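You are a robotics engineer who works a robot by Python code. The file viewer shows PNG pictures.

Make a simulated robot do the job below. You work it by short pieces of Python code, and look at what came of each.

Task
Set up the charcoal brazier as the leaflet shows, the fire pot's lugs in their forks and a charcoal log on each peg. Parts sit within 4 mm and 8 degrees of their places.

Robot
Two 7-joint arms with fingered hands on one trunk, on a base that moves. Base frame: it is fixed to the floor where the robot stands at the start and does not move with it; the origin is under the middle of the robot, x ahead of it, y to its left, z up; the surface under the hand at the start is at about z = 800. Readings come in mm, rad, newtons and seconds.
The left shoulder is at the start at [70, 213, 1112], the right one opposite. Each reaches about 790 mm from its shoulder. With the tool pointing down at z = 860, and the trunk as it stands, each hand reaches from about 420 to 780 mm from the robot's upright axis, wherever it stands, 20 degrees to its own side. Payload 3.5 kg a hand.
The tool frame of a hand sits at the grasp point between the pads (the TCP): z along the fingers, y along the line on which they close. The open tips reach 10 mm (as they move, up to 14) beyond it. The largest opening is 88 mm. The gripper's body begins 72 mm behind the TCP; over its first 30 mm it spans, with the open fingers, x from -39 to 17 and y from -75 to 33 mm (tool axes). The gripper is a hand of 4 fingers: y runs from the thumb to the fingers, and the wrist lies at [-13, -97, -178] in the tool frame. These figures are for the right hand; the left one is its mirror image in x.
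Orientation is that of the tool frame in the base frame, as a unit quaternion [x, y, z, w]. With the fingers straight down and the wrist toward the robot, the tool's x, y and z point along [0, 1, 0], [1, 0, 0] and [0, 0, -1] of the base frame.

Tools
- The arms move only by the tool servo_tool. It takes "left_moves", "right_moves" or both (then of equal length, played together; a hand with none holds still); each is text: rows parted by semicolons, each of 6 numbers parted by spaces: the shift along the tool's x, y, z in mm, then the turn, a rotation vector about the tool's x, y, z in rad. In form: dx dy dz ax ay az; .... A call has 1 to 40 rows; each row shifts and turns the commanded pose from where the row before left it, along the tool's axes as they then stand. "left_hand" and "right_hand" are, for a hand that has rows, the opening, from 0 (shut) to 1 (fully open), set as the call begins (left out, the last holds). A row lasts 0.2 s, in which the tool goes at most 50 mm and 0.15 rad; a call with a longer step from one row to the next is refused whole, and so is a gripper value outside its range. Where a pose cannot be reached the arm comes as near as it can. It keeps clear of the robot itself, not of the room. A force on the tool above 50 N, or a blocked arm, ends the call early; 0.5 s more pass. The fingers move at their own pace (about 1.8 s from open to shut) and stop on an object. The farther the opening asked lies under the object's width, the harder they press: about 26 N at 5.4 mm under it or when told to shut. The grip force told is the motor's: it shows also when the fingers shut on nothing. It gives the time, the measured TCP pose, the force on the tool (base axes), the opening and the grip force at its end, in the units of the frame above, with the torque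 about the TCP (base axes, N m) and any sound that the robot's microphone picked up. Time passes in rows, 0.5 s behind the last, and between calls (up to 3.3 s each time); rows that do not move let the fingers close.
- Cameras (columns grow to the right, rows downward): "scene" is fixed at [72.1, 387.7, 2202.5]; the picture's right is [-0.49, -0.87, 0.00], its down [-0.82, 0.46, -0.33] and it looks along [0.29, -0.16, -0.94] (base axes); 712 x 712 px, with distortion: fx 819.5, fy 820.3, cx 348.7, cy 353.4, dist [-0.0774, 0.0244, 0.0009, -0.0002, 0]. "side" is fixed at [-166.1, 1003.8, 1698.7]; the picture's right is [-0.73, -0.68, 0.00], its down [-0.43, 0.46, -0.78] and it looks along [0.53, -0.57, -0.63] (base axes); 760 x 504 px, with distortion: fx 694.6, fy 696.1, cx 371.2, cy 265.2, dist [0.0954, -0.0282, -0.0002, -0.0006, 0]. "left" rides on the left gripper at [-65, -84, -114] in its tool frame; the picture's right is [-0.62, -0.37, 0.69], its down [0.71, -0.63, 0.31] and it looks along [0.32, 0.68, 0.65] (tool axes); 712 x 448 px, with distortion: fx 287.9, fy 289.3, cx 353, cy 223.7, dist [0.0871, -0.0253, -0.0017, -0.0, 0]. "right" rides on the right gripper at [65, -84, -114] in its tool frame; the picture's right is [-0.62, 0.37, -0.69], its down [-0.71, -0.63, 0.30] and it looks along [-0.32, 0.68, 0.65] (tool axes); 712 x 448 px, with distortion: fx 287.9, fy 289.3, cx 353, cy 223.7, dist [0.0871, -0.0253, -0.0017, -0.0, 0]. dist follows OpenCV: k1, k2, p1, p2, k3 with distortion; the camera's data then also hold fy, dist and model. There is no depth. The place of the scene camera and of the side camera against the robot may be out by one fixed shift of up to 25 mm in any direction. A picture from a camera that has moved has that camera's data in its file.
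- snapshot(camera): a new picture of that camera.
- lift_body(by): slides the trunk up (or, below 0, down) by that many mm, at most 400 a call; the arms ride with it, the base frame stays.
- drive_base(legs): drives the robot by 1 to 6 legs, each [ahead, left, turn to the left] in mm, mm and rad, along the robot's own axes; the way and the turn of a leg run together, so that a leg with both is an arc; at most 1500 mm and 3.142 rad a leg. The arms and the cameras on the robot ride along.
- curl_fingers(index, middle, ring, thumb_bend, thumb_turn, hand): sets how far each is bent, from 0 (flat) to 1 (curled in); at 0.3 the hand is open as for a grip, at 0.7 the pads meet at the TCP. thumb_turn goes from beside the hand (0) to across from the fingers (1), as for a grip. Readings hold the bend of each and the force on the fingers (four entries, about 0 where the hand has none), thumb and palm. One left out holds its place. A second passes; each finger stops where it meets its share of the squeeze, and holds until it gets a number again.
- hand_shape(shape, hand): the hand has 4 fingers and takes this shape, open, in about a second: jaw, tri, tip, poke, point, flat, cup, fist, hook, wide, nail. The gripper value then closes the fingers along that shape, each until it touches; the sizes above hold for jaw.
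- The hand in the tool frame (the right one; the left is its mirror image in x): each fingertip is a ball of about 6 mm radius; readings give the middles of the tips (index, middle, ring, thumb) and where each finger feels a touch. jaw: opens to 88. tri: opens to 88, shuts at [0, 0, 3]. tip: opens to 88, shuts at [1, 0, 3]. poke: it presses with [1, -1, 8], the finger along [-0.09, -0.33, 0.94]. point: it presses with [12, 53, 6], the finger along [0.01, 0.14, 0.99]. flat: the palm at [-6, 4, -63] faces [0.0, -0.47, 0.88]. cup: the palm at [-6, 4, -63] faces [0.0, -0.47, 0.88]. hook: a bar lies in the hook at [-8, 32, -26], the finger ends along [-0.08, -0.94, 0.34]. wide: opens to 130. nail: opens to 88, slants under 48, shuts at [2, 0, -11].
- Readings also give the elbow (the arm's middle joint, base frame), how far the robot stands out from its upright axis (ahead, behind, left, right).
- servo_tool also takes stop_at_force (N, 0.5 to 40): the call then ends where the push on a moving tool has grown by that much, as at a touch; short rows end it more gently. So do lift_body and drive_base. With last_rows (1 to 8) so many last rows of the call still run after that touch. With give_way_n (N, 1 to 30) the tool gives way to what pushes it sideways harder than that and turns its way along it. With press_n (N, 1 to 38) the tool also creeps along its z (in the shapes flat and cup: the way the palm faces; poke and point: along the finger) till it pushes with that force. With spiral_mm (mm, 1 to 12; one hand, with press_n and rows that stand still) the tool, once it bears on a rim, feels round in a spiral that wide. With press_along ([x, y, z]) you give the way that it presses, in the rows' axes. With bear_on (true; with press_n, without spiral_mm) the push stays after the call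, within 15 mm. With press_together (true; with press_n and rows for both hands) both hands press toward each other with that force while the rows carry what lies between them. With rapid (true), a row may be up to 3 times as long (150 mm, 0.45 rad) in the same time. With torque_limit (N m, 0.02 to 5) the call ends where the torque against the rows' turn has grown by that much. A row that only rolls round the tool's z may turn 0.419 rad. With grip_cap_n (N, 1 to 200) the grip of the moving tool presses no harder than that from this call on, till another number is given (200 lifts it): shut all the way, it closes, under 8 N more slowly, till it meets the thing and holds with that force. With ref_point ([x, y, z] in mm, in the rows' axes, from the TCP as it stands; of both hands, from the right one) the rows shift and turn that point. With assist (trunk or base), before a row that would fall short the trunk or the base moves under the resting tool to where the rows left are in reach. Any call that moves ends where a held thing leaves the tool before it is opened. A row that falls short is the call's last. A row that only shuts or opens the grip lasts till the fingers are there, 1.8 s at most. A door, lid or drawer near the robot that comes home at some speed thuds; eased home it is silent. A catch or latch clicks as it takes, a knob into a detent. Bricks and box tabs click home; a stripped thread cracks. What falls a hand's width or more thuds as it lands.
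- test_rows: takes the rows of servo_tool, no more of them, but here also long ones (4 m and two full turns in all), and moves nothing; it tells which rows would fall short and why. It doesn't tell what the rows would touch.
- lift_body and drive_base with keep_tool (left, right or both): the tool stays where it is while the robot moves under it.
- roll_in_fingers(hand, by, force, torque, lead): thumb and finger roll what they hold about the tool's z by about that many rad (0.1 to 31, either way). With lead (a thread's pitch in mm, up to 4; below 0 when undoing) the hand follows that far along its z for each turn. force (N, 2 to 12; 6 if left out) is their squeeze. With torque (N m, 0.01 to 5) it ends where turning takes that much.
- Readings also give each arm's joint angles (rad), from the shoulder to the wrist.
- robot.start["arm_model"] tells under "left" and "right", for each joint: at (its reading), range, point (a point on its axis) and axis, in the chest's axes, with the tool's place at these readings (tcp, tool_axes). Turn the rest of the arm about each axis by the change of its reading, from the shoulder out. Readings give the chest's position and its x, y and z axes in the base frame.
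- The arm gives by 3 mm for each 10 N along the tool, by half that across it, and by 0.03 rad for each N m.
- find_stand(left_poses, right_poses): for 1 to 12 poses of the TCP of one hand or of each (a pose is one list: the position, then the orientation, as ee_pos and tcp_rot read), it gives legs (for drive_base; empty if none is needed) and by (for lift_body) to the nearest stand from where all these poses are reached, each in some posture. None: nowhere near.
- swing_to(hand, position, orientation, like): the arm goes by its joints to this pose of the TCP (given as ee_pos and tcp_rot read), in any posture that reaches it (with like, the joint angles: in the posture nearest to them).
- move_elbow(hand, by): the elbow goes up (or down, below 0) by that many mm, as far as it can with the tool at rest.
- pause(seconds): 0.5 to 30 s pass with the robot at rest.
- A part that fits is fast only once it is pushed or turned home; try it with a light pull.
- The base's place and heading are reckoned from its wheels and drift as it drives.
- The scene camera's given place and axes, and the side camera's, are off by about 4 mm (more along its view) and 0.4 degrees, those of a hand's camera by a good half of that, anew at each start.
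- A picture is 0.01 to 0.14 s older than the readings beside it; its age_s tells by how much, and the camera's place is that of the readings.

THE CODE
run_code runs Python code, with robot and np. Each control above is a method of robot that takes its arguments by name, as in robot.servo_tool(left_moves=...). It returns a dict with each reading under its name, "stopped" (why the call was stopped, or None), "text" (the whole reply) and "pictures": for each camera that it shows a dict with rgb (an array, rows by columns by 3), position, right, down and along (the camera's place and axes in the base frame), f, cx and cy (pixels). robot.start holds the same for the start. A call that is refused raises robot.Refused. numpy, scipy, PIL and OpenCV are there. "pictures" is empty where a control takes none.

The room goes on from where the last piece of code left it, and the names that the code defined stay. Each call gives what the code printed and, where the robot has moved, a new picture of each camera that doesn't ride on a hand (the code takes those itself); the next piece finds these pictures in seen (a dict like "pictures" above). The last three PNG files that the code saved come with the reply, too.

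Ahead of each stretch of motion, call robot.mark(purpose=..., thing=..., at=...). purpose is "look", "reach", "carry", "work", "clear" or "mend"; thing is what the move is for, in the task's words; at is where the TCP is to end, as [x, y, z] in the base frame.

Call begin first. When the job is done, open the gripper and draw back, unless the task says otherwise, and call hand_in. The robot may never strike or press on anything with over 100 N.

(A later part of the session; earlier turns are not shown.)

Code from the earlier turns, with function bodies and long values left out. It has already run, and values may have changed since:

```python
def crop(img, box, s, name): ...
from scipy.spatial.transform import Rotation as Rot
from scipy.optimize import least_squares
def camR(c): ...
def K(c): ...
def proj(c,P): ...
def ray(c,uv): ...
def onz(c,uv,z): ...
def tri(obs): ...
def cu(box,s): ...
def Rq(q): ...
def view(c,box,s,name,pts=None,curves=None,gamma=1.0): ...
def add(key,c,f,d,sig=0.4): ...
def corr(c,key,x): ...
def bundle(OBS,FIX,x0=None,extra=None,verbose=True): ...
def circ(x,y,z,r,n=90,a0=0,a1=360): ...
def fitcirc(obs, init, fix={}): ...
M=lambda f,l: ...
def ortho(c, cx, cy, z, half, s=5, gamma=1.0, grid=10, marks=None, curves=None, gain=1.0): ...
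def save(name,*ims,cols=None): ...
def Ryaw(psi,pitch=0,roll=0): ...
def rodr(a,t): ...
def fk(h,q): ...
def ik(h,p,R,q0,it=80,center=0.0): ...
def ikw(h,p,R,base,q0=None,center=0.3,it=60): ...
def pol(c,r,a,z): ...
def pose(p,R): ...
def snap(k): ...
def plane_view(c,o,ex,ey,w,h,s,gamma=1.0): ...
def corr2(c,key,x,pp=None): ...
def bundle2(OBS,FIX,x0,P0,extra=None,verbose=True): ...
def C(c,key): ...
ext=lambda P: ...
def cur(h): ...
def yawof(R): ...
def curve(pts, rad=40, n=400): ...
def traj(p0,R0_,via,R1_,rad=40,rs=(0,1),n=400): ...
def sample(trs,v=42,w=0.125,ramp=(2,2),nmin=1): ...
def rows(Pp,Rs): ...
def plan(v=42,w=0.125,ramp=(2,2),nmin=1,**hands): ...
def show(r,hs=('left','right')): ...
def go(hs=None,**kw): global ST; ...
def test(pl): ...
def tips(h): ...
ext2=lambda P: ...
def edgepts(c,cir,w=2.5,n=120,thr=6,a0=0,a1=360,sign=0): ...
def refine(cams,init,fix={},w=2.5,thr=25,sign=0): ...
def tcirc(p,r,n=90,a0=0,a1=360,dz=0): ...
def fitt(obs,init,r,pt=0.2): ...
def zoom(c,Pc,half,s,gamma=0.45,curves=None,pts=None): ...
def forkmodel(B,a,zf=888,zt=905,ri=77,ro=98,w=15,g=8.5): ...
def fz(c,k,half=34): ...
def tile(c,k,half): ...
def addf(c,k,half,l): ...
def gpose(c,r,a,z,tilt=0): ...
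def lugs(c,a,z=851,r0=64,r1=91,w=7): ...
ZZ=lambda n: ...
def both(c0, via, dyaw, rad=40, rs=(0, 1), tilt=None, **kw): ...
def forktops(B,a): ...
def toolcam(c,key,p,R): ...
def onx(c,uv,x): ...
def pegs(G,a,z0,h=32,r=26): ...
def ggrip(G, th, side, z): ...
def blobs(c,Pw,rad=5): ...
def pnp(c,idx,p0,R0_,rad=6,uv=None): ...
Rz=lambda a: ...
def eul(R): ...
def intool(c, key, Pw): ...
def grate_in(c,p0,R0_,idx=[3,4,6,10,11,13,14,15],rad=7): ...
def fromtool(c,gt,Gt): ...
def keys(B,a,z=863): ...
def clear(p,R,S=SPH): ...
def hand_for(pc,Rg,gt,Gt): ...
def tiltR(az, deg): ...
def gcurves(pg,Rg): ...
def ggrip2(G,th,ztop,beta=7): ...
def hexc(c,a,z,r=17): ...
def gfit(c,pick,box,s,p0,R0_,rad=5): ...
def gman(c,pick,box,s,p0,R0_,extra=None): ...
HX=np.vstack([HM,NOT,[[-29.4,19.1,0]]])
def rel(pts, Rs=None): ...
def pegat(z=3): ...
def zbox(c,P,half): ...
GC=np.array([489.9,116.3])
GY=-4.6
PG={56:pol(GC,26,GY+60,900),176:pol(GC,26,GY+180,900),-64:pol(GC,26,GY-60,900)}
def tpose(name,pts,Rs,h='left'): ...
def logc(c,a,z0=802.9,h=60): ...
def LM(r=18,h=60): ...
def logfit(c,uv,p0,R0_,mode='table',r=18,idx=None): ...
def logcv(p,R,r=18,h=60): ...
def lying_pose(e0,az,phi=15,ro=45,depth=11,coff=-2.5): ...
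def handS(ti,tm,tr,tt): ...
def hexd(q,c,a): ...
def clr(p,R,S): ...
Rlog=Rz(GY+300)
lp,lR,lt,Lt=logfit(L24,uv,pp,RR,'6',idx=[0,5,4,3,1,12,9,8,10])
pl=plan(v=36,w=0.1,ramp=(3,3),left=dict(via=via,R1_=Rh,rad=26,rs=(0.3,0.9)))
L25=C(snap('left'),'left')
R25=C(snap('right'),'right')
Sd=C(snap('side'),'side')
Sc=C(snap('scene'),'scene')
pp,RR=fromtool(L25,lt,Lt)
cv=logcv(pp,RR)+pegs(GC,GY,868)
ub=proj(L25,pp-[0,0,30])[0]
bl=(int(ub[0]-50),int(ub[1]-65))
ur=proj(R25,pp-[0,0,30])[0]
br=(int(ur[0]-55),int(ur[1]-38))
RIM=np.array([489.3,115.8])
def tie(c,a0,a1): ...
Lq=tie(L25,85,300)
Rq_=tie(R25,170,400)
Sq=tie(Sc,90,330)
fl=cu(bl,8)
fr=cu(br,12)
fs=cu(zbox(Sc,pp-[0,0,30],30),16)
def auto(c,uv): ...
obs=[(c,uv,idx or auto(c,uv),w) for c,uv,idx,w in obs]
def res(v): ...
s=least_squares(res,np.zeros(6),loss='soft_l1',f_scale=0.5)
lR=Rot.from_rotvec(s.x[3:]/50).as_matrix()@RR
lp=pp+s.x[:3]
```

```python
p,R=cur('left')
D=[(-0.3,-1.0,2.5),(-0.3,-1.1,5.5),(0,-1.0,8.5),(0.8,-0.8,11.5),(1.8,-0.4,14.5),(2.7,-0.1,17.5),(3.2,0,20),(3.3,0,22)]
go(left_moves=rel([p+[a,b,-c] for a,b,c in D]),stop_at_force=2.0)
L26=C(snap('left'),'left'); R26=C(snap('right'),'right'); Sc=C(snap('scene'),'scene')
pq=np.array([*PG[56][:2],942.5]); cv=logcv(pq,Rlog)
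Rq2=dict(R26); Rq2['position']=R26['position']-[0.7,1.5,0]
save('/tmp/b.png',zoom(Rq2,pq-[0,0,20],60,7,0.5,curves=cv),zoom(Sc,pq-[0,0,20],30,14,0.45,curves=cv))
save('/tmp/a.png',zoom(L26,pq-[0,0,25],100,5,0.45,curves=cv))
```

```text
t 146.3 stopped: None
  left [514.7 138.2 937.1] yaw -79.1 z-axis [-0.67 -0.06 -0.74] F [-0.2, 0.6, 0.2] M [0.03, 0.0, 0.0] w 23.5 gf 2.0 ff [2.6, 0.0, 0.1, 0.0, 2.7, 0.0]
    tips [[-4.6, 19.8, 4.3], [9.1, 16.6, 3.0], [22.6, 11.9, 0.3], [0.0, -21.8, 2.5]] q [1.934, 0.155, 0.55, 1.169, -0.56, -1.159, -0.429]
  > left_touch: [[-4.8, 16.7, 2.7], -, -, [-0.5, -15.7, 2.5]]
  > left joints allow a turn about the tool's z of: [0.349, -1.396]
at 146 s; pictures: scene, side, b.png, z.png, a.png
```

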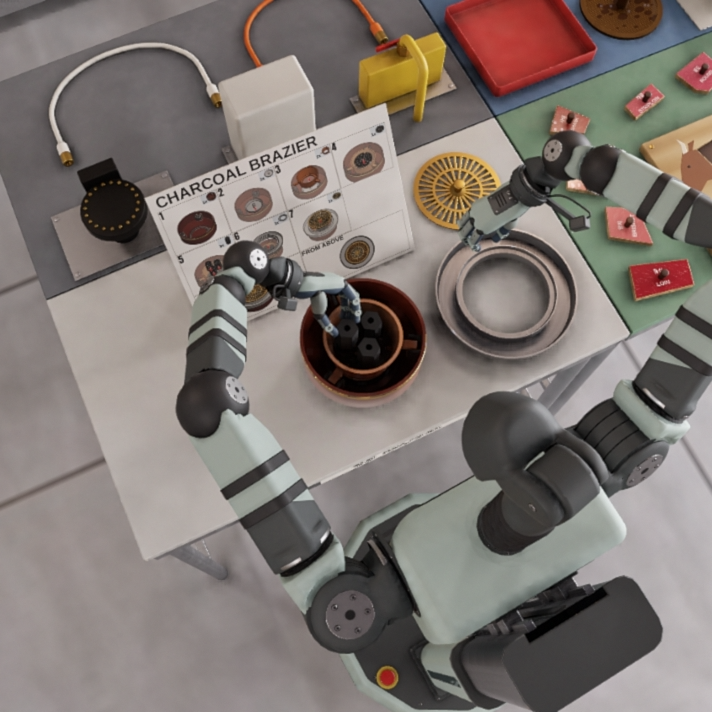

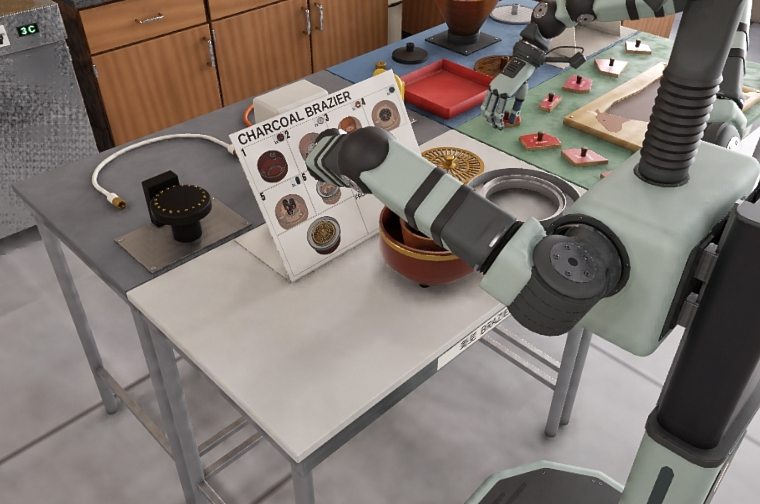

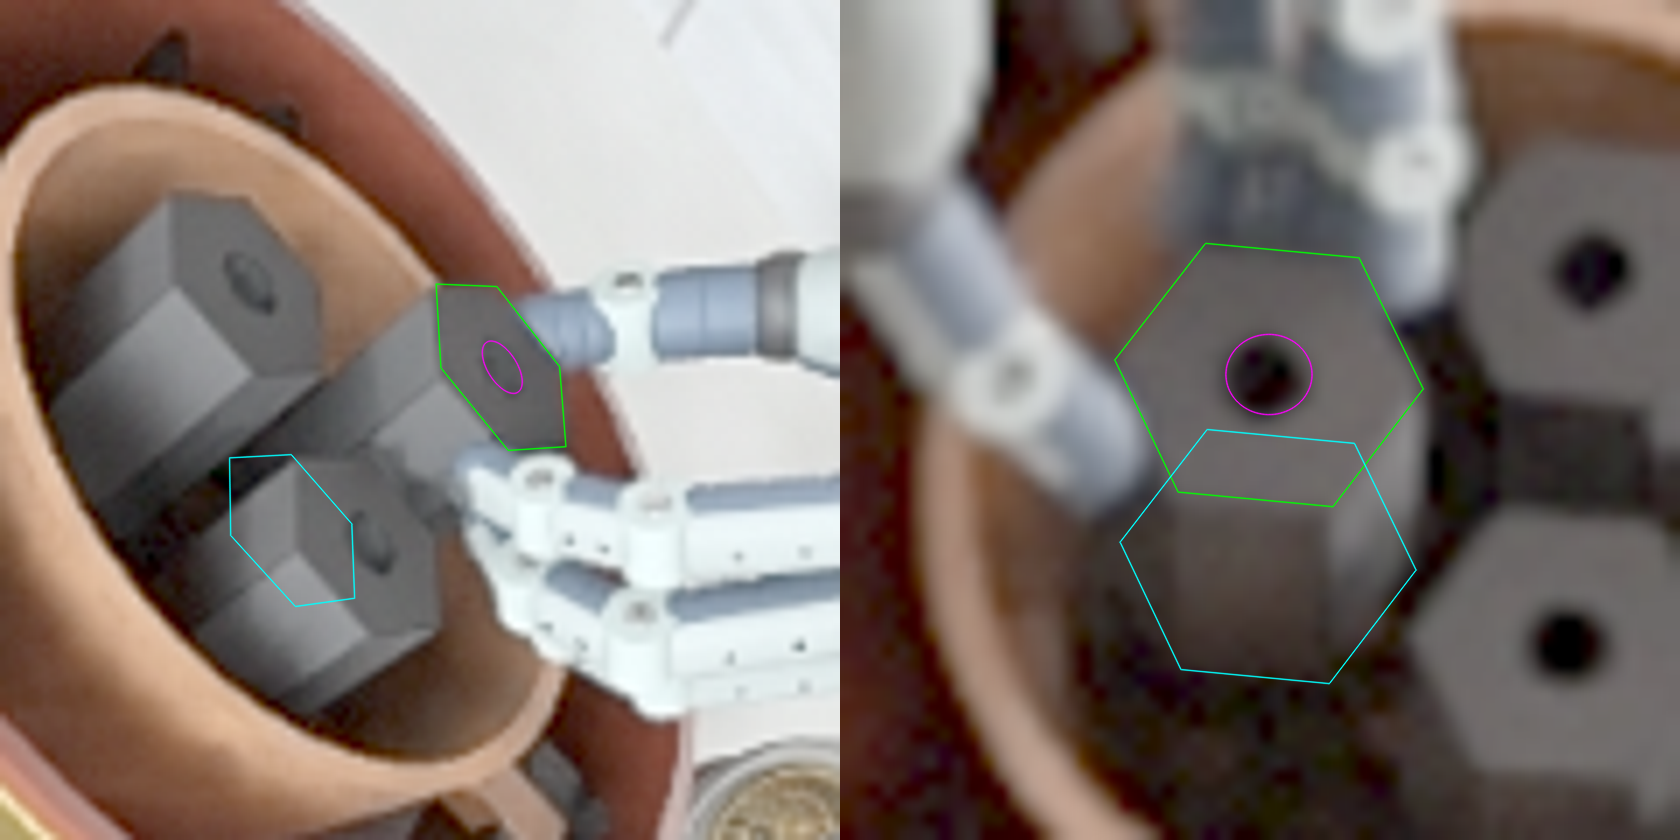

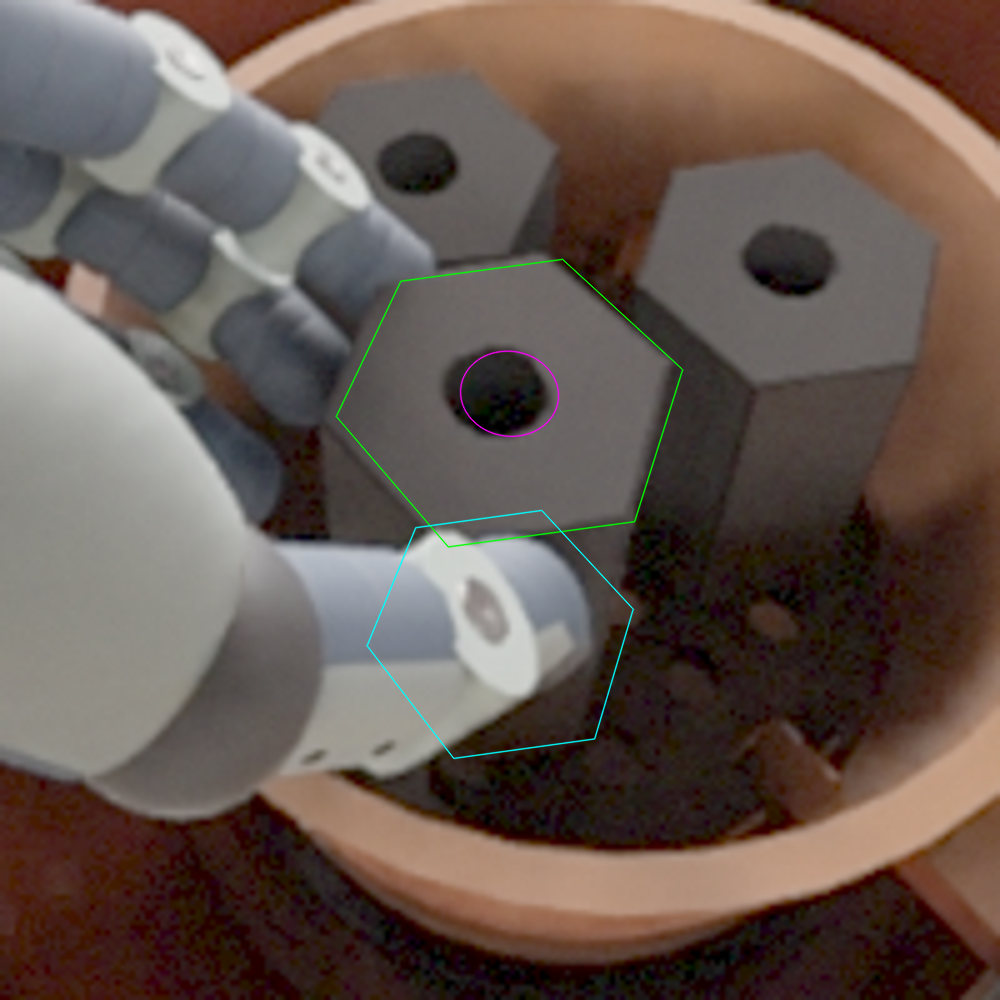

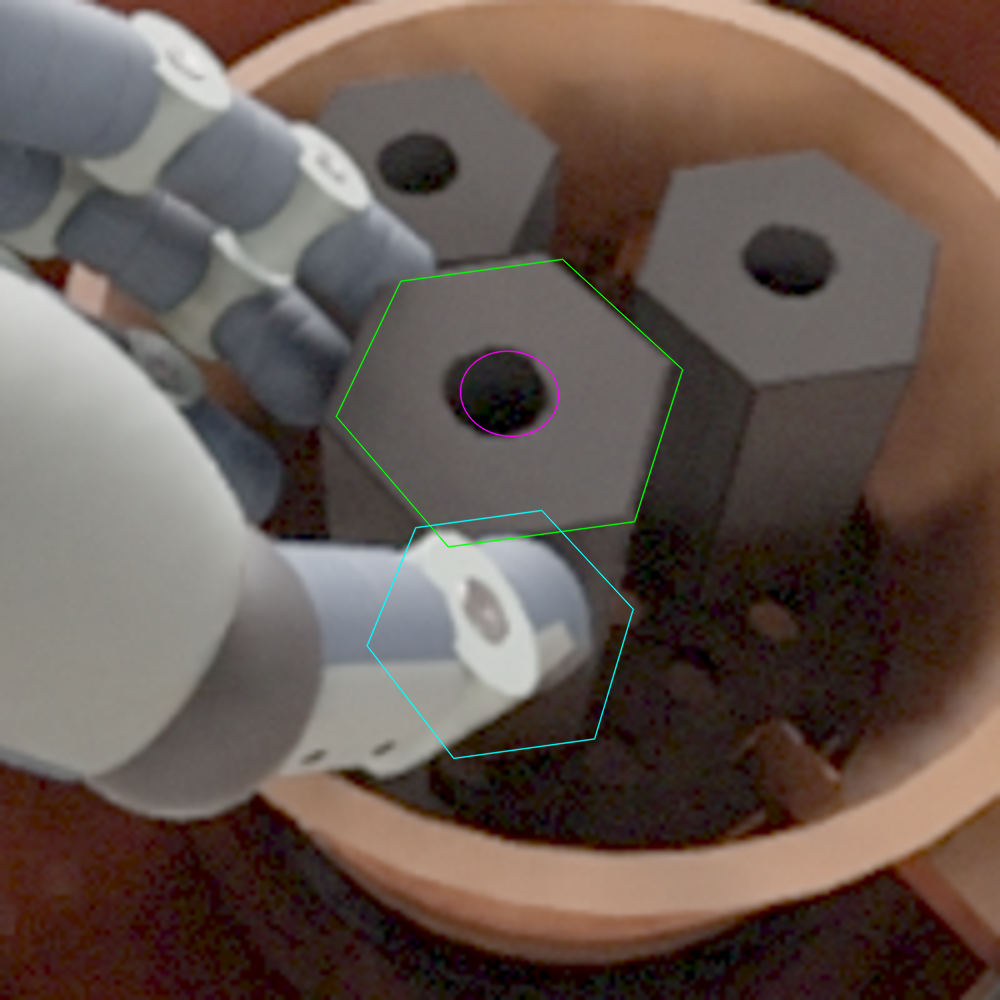

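```python
p,R=cur('left')
robot.mark(purpose='clear',thing='charcoal log',at=[float(p[0]+6),float(p[1]),float(p[2]+34)])
go(left_moves=ZZ(3)+'; '+rel([p+[1,0,6],p+[3,1,18],p+[6,3,34]]),left_hand=0.42)
L27=C(snap('left'),'left'); R27=C(snap('right'),'right'); Sc=C(snap('scene'),'scene'); Sd=C(snap('side'),'side')
cv=sum([logcv(np.array([*PG[k][:2],928]),Rz(GY))[::2] for k in PG],[])
Rq2=dict(R27); Rq2['position']=R27['position']-[0.7,1.5,0]
save('/tmp/b.png',zoom(Rq2,[*GC,920],60,7,0.5,curves=cv),zoom(L27,[*GC,920],105,4,0.45,curves=cv))
```

```text
t 148.7 stopped: None
  left [519.5 140.8 972.3] yaw -79.1 z-axis [-0.67 -0.06 -0.74] F [1.1, -0.4, 0.1] M [-0.03, 0.01, 0.01] w 35.3 gf 0.0 ff [0.0, 0.0, 0.1, 0.1, 0.0, 0.1]
    tips [[-4.5, 24.6, 3.8], [9.2, 23.7, 2.7], [22.2, 25.9, -0.3], [0.2, -26.3, 2.6]] q [1.979, 0.178, 0.599, 1.155, -0.552, -1.223, -0.382]
  > left joints allow a turn about the tool's z of: [0.349, -1.396]
at 149 s; pictures: scene, side, z.png, b.png
```

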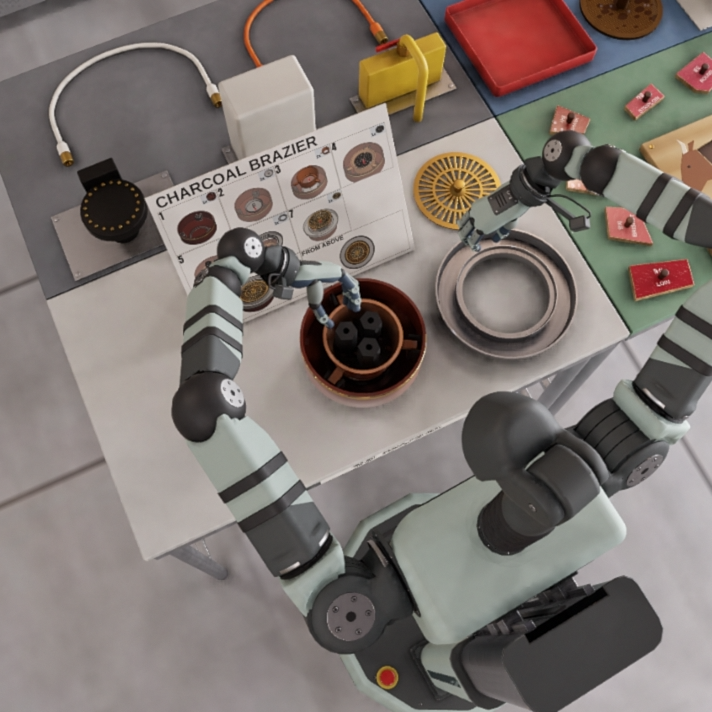

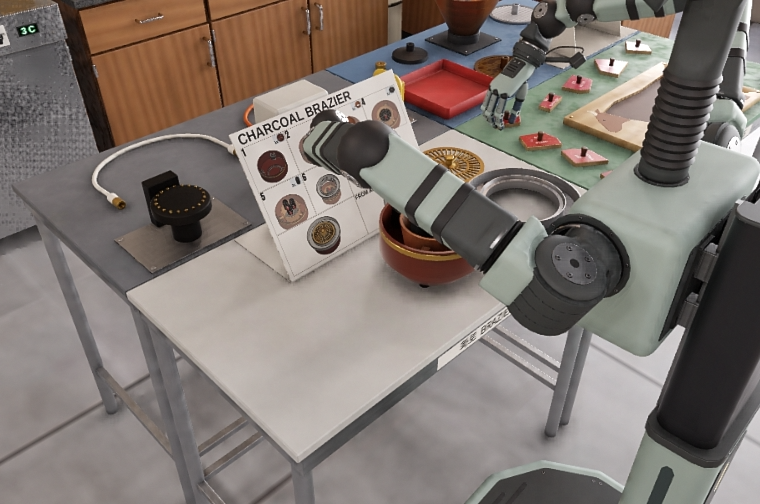

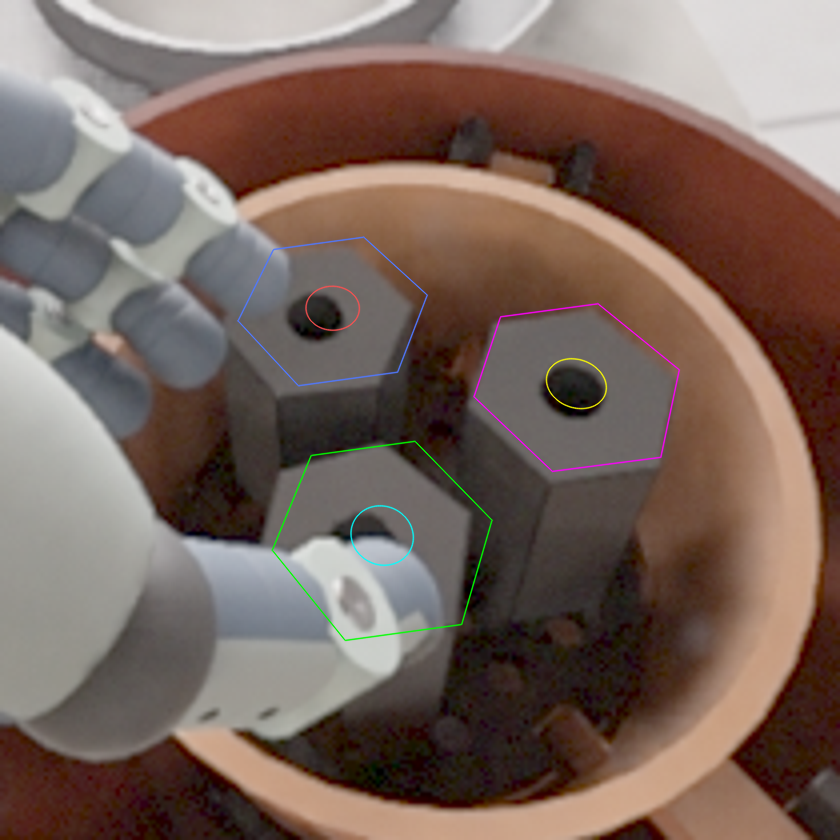

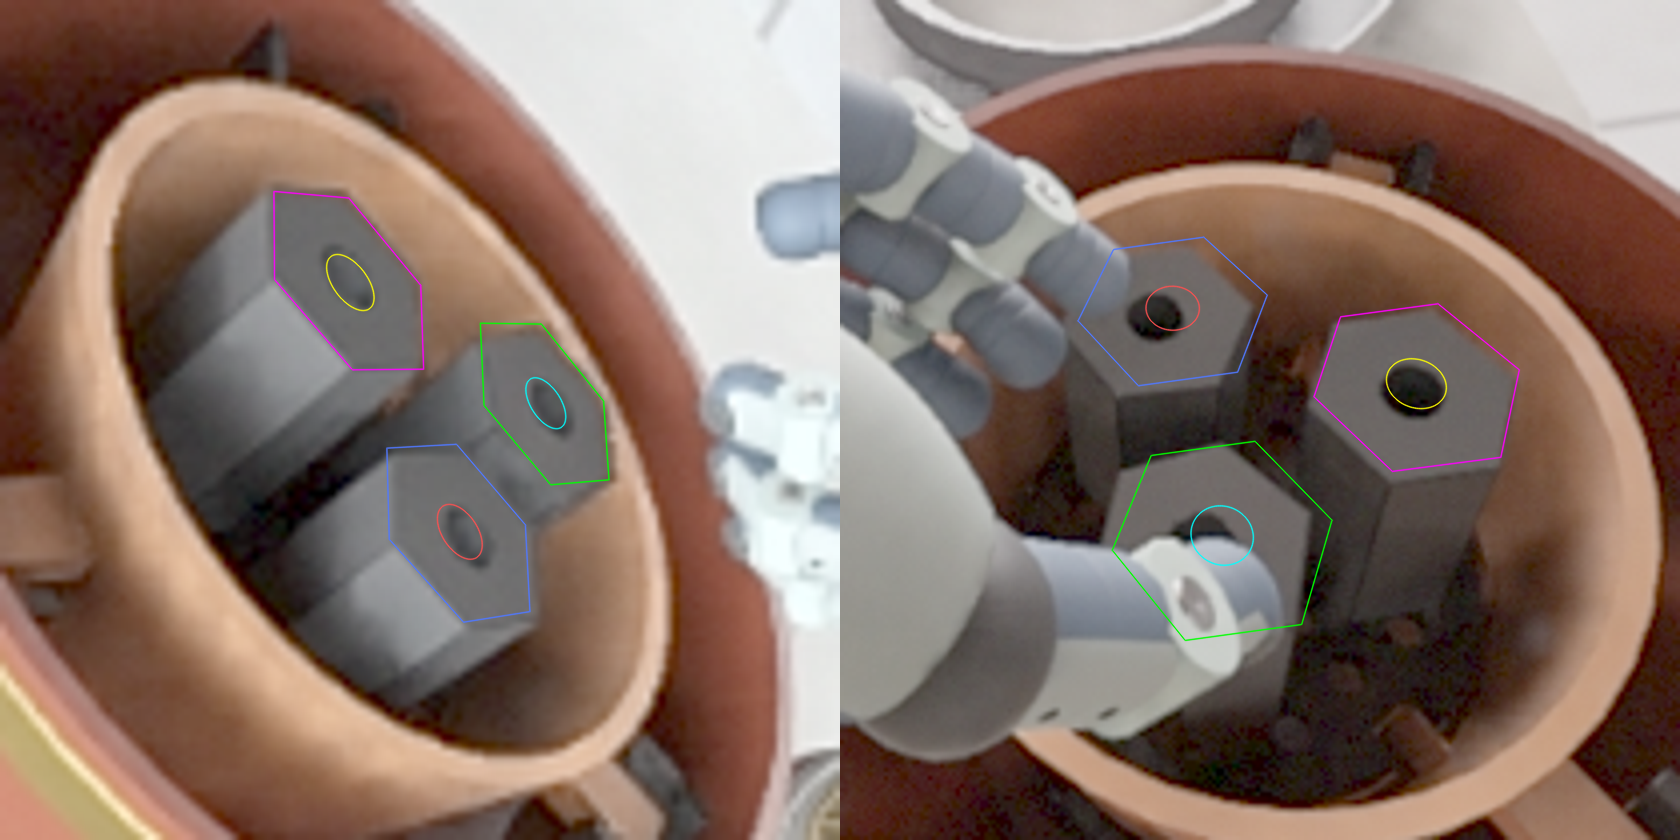

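```python
im=ortho(L27,GC[0],GC[1],928,55,9,gamma=0.45,grid=0,curves=[hexc(PG[k][:2]+[1.5,0.5],GY,928,18) for k in PG])
im2=ortho(Sc,GC[0],GC[1],928,55,9,gamma=0.4,grid=0,curves=[hexc(PG[k][:2]+[0.5,0.8],GY,928,18) for k in PG])
im3=ortho(L27,GC[0],GC[1],928,55,9,gamma=0.45,grid=0)
save('/tmp/a.png',im3,im2)
```

```text
at 149 s; pictures: a.png
```

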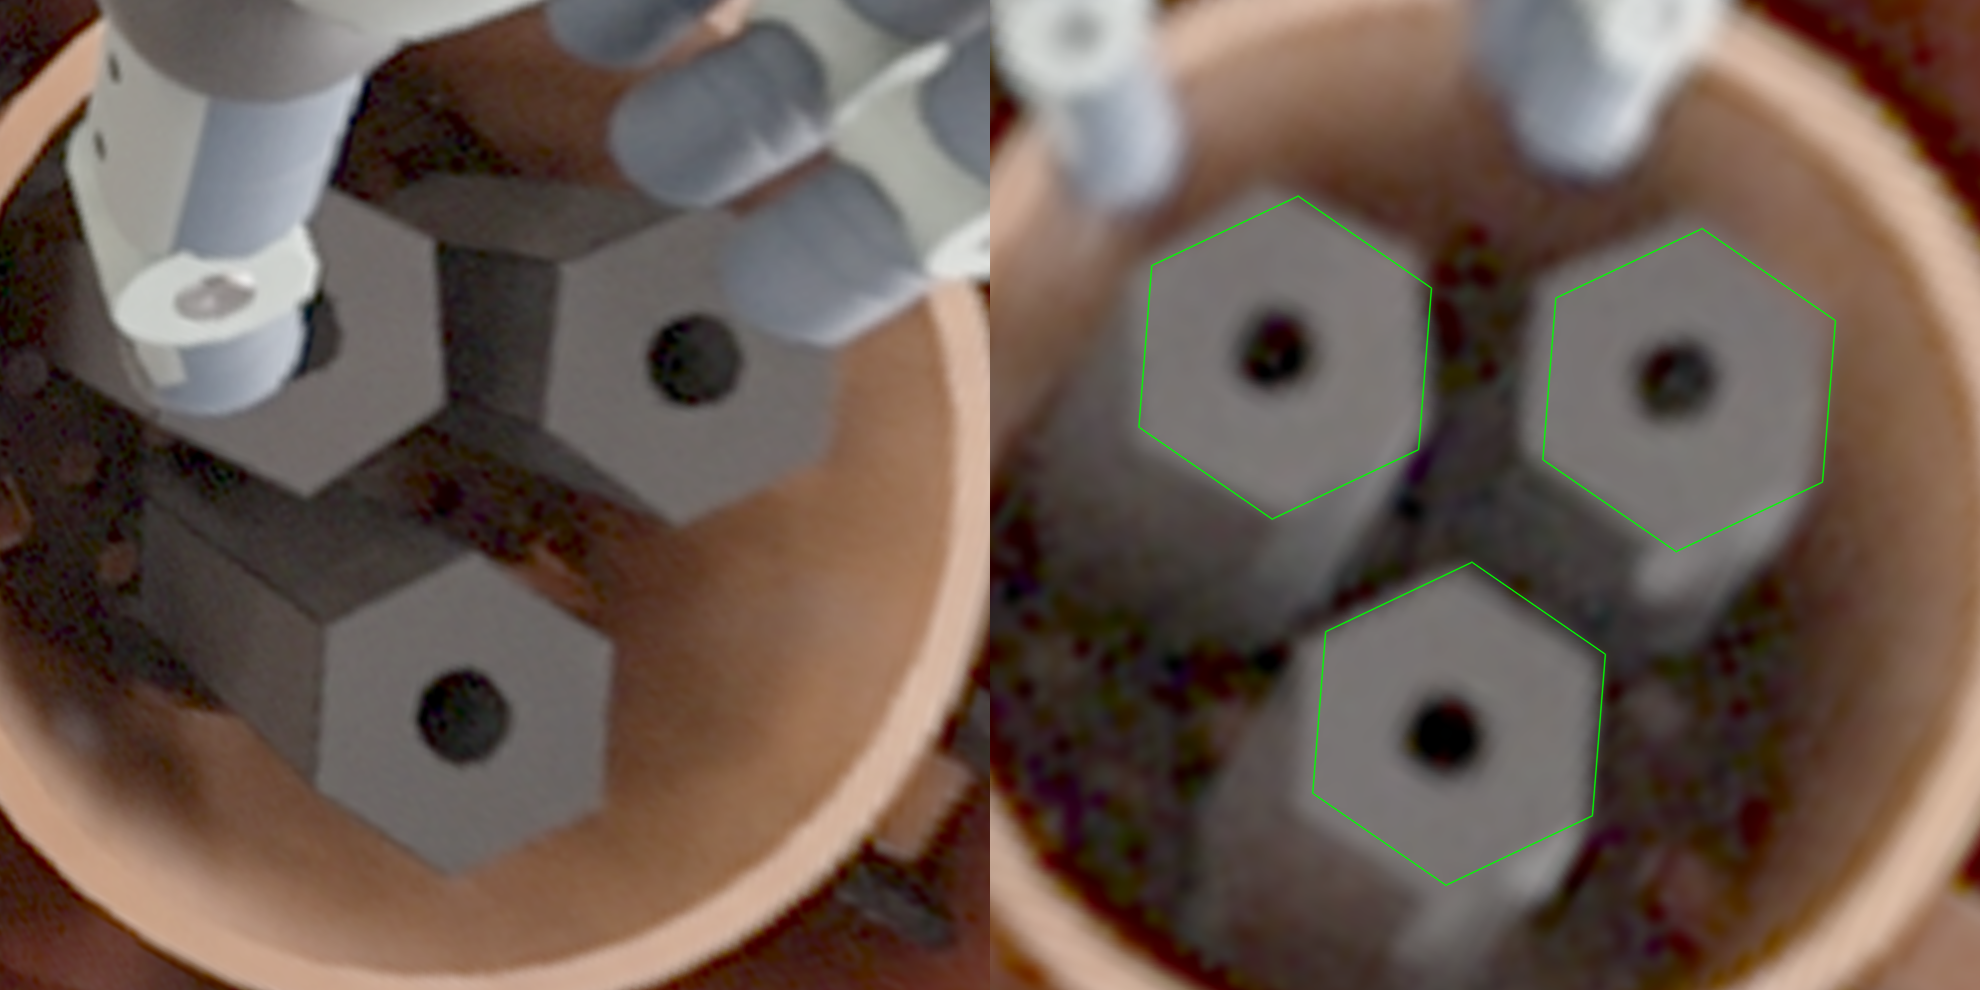

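```python
Rf=Ryaw(-26.1); gf=np.array([505.4,138.3,922.])-Rf@np.array([2,0,0])
robot.mark(purpose='mend',thing='charcoal log',at=[float(x) for x in gf])
p,R=cur('left')
via=[[gf[0]+3,gf[1],962],[gf[0],gf[1],948],gf]
pl=plan(v=14,w=0.14,ramp=(2,2),left=dict(via=via,R1_=Rf,rad=8,rs=(0,0.47)))
Pp,Rs=traj(p,R,via,Rf,8,(0,0.47)); Sx=handS(27,27,27,27)
print('clearances on the way',np.min([clr(a,b,Sx) for a,b in zip(Pp[::10],Rs.as_matrix()[::10])],0),'lowest tip while turning',(Pp[:190,None,2]+np.einsum('nij,kj->nki',Rs.as_matrix()[:190],Sx[:,:3])[...,2]-Sx[:,3]).min())
t=robot.test_rows(**pl)['text']; print(len(pl['left_moves'].split(';')),t)
if t.startswith('every'):
    go(**pl,left_hand=0.48,grip_cap_n=6)
    L28=C(snap('left'),'left')
    pp=np.array([505.4,138.3,928]); RR=Rz(3.9)
    save('/tmp/b.png',zoom(L28,pp-[0,0,10],80,6,0.5,curves=logcv(pp,RR)[::2]))
```

```text
clearances on the way [-0.4 32.5  9.1 13.7] lowest tip while turning 941.4498442912135
13 every row is in reach
left fingertips at the last pose, as now bent (base frame): [[526.0, 122.0, 918.0], [532.0, 134.0, 919.0], [539.0, 146.0, 922.0], [483.0, 148.0, 918.0]]
t 152.4 stopped: None
  left [506.1 136.8 921.4] yaw -26.1 z-axis [ 0.  0. -1.] F [-1.2, 0.5, 1.4] M [-0.01, -0.06, -0.01] w 41.2 gf 0.1 ff [0.1, 0.0, 1.3, 0.0, 0.0, 0.1]
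    tips [[-4.9, 26.6, 3.2], [9.5, 27.6, 2.6], [22.8, 27.3, -0.4], [-0.5, -26.5, 3.3]] q [2.597, -0.183, 0.499, 2.094, 0.129, 0.169, 0.002]
  > left_touch: [-, -, [26.0, 27.2, 6.2], -]
  > left joints allow a turn about the tool's z of: [3.491, -0.175]
at 152 s; pictures: scene, side, z.png, b.png
```

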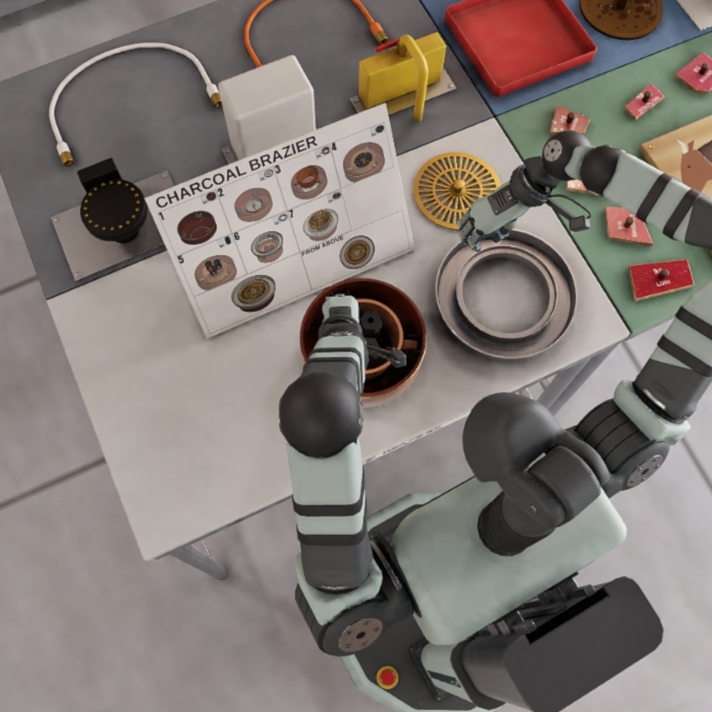

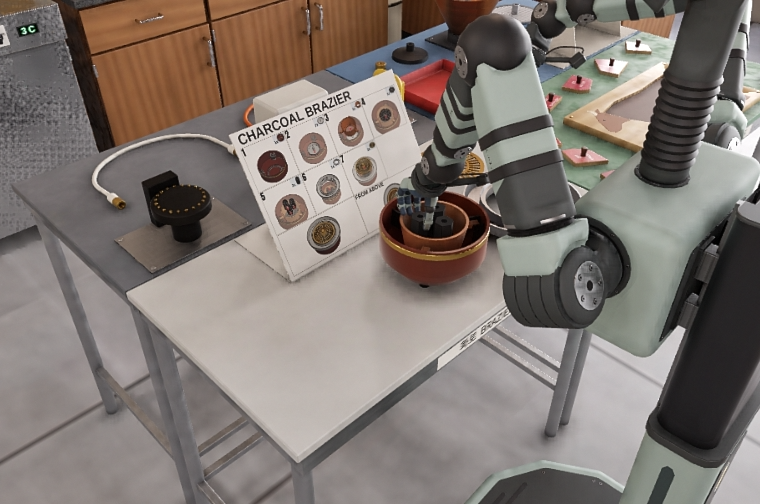

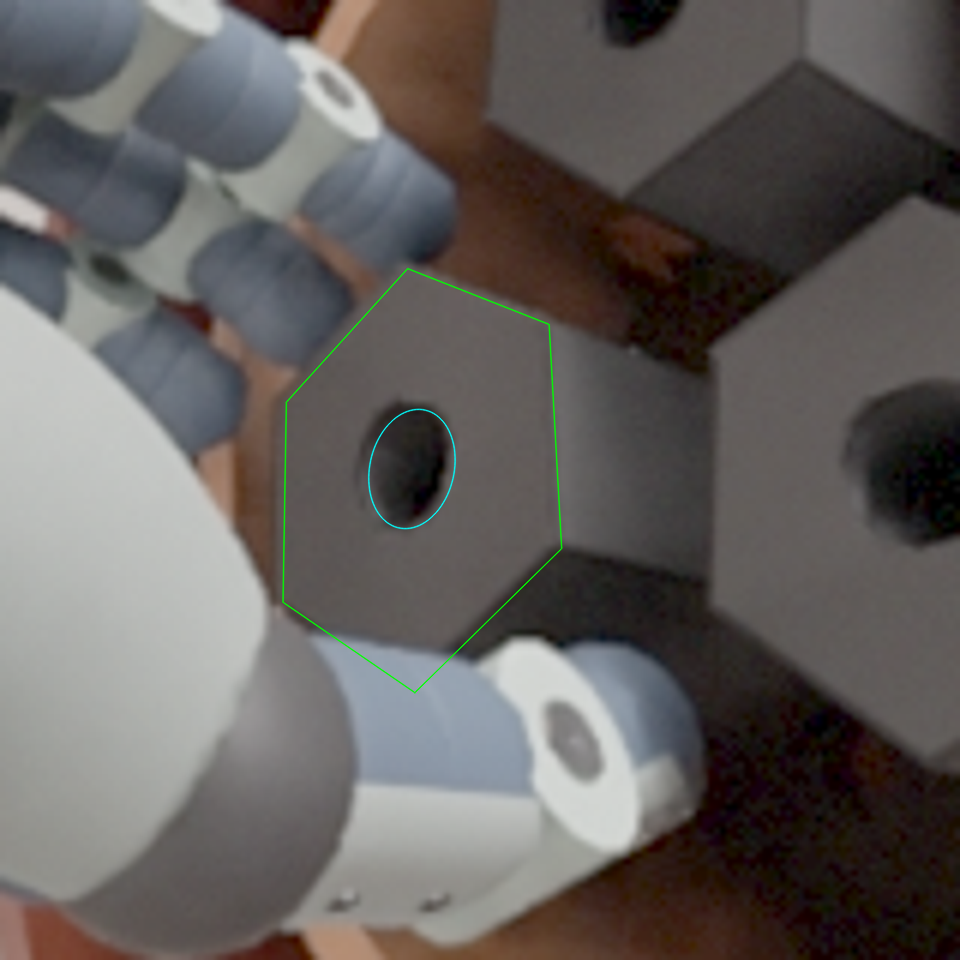

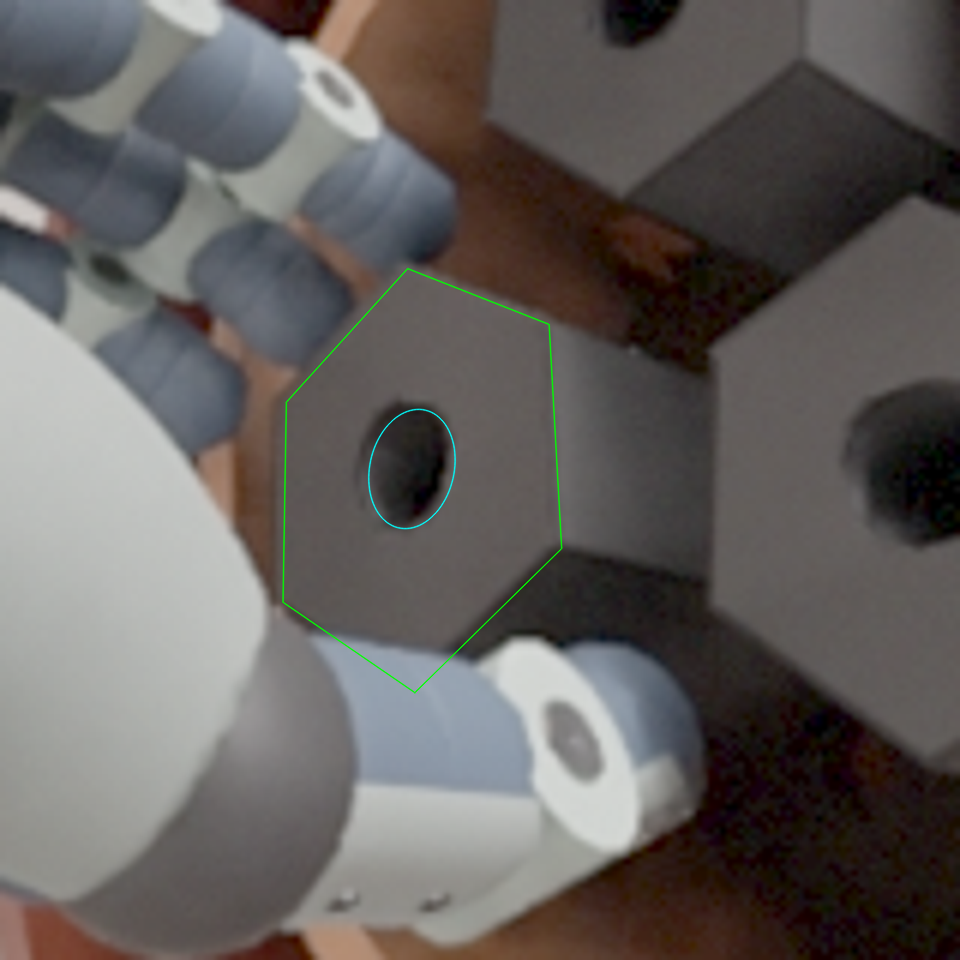

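```python
go(left_moves='0 0.4 -2.2 0 0 0; '+ZZ(2),left_hand=0.27,grip_cap_n=6)
go(left_moves='; '.join(['0 0 0 0 0 %.4f'%np.radians(a) for a in(2,3.6,2.8)]),ref_point=[2,0,0])
L29=C(snap('left'),'left')
save('/tmp/a.png',ortho(L29,GC[0],GC[1],928,55,9,gamma=0.45,grid=0))
```

```text
t 153.4 stopped: None
  left [507.8 135.6 923.3] yaw -26.1 z-axis [ 0.  0. -1.] F [-1.1, 0.5, -0.5] M [0.02, -0.02, -0.04] w 28.4 gf 6.7 ff [3.7, 0.3, 0.0, 0.0, 4.3, 0.0]
    tips [[-4.9, 19.0, 3.7], [9.5, 21.2, 1.8], [23.2, 14.4, -0.2], [0.0, -21.6, 2.7]] q [2.601, -0.182, 0.499, 2.093, 0.129, 0.164, 0.002]
  > left_mean force: [-0.02, 0.06, 0.19]
  > left_touch: [[-4.7, 14.9, 3.3], -, -, [-0.2, -17.0, 2.9]]
  > right_mean force: [0.02, 0.13, 0.19]
  > left joints allow a turn about the tool's z of: [3.491, -0.175]
t 154.3 stopped: None
  left [507.3 135.2 923.3] yaw -34.3 z-axis [ 0.    0.01 -1.  ] F [-0.1, 0.3, 0.4] M [-0.01, 0.0, 0.0] w 27.7 gf 5.7 ff [4.3, 1.2, 0.0, 0.1, 5.8, 0.0]
    tips [[-4.7, 18.7, 3.2], [9.3, 19.8, 3.2], [22.9, 12.9, 0.5], [-0.2, -21.2, 2.1]] q [2.578, -0.133, 0.464, 2.082, 0.035, 0.145, -0.194]
  > left_touch: [[-5.4, 14.7, 3.3], [9.6, 15.3, 3.6], -, [-0.1, -17.5, 2.3]]
  > left joints allow a turn about the tool's z of: [3.316, -0.349]
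at 154 s; pictures: scene, side, a.png
```

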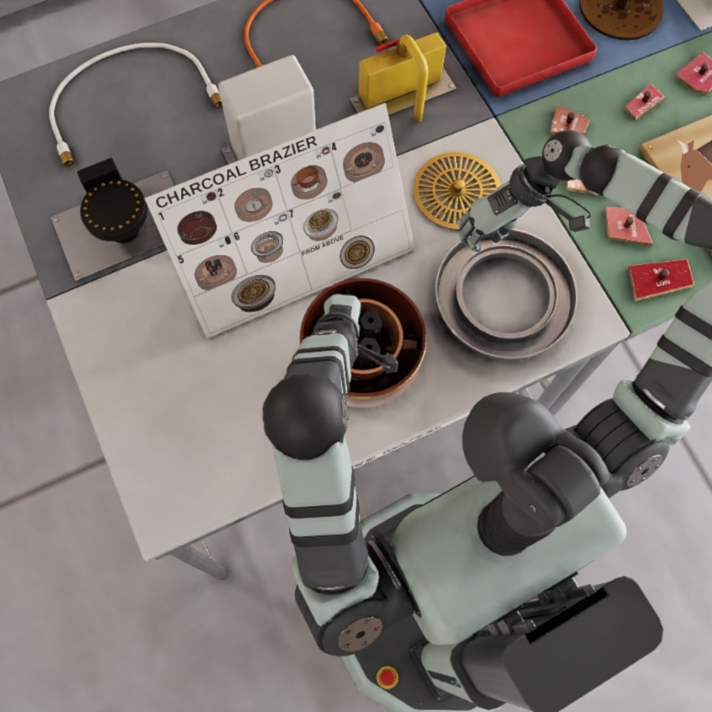

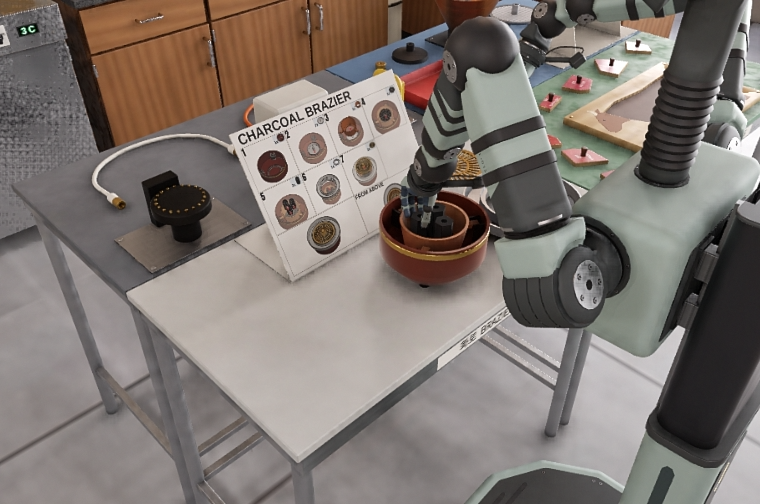

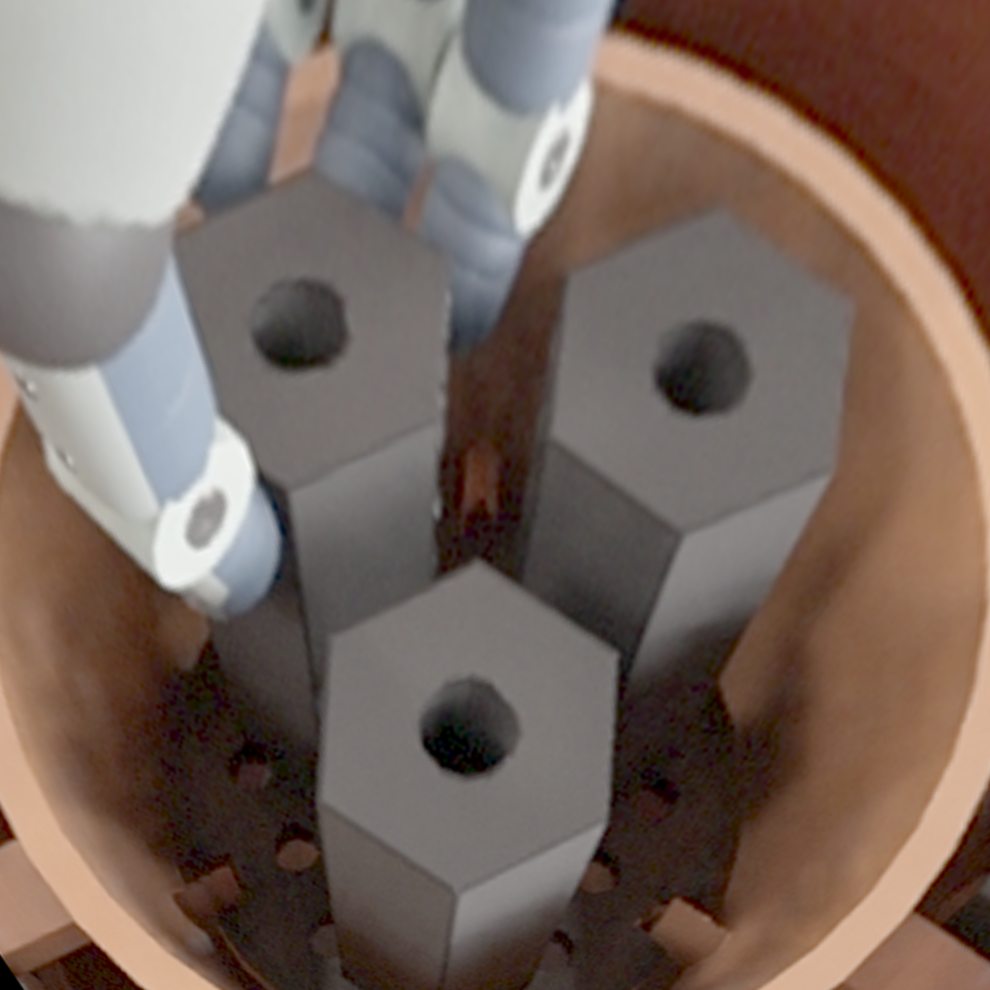

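```python
p,R=cur('left')
go(left_moves=rel([p+[-2.0,-0.4,0]]))
robot.mark(purpose='clear',thing='charcoal log',at=[float(p[0]),float(p[1]),950.])
go(left_moves=ZZ(2)+'; 0 0 -8 0 0 0; 0 0 -18 0 0 0',left_hand=0.44)
L30=C(snap('left'),'left'); Sc=C(snap('scene'),'scene'); Sd=C(snap('side'),'side'); R30=C(snap('right'),'right')
save('/tmp/a.png',ortho(L30,GC[0],GC[1],928,55,8,gamma=0.45,grid=0,curves=[hexc(PG[k][:2],GY,928,18) for k in PG]))
RC=np.array([465,-168.])
cv=[circ(*RC,836,128.6),circ(*RC,838,92)]
save('/tmp/b.png',zoom(Sc,[*RC,830],90,5,0.8,curves=cv),zoom(C(seen['side'],'side'),[*RC,830],75,6,0.8,curves=cv))
view(R30,(0,0,712,448),2,'/tmp/c.png',gamma=0.9,curves=cv)
```

```text
t 155.0 stopped: None
  left [505.5 136.5 923.2] yaw -34.2 z-axis [ 0.    0.01 -1.  ] F [1.0, -1.0, 0.9] M [0.03, 0.0, 0.03] w 27.7 gf 6.0 ff [4.3, 1.5, 0.0, 0.0, 5.6, 0.0]
    tips [[-4.7, 18.7, 3.2], [9.3, 19.8, 3.2], [22.9, 12.9, 0.5], [-0.2, -21.2, 2.1]] q [2.583, -0.133, 0.466, 2.091, 0.035, 0.148, -0.188]
  > left_touch: [[-5.2, 14.8, 3.3], [9.4, 14.7, 2.8], -, [-0.2, -15.9, 1.7]]
  > left joints allow a turn about the tool's z of: [3.316, -0.349]
t 157.2 stopped: None
  left [504.4 135.7 950.5] yaw -34.2 z-axis [ 0.    0.01 -1.  ] F [-0.4, 0.3, 0.3] M [-0.02, -0.03, -0.01] w 37.1 gf 0.1 ff [0.1, 0.0, 0.1, 0.0, 0.1, 0.0]
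    tips [[-4.9, 25.2, 3.6], [8.5, 25.2, 3.3], [23.7, 26.9, 0.7], [-0.5, -27.6, 2.5]] q [2.655, -0.106, 0.482, 2.089, 0.038, 0.07, -0.18]
  > left joints allow a turn about the tool's z of: [3.316, -0.524]
at 157 s; pictures: scene, side, z.png, b.png, c.png
```

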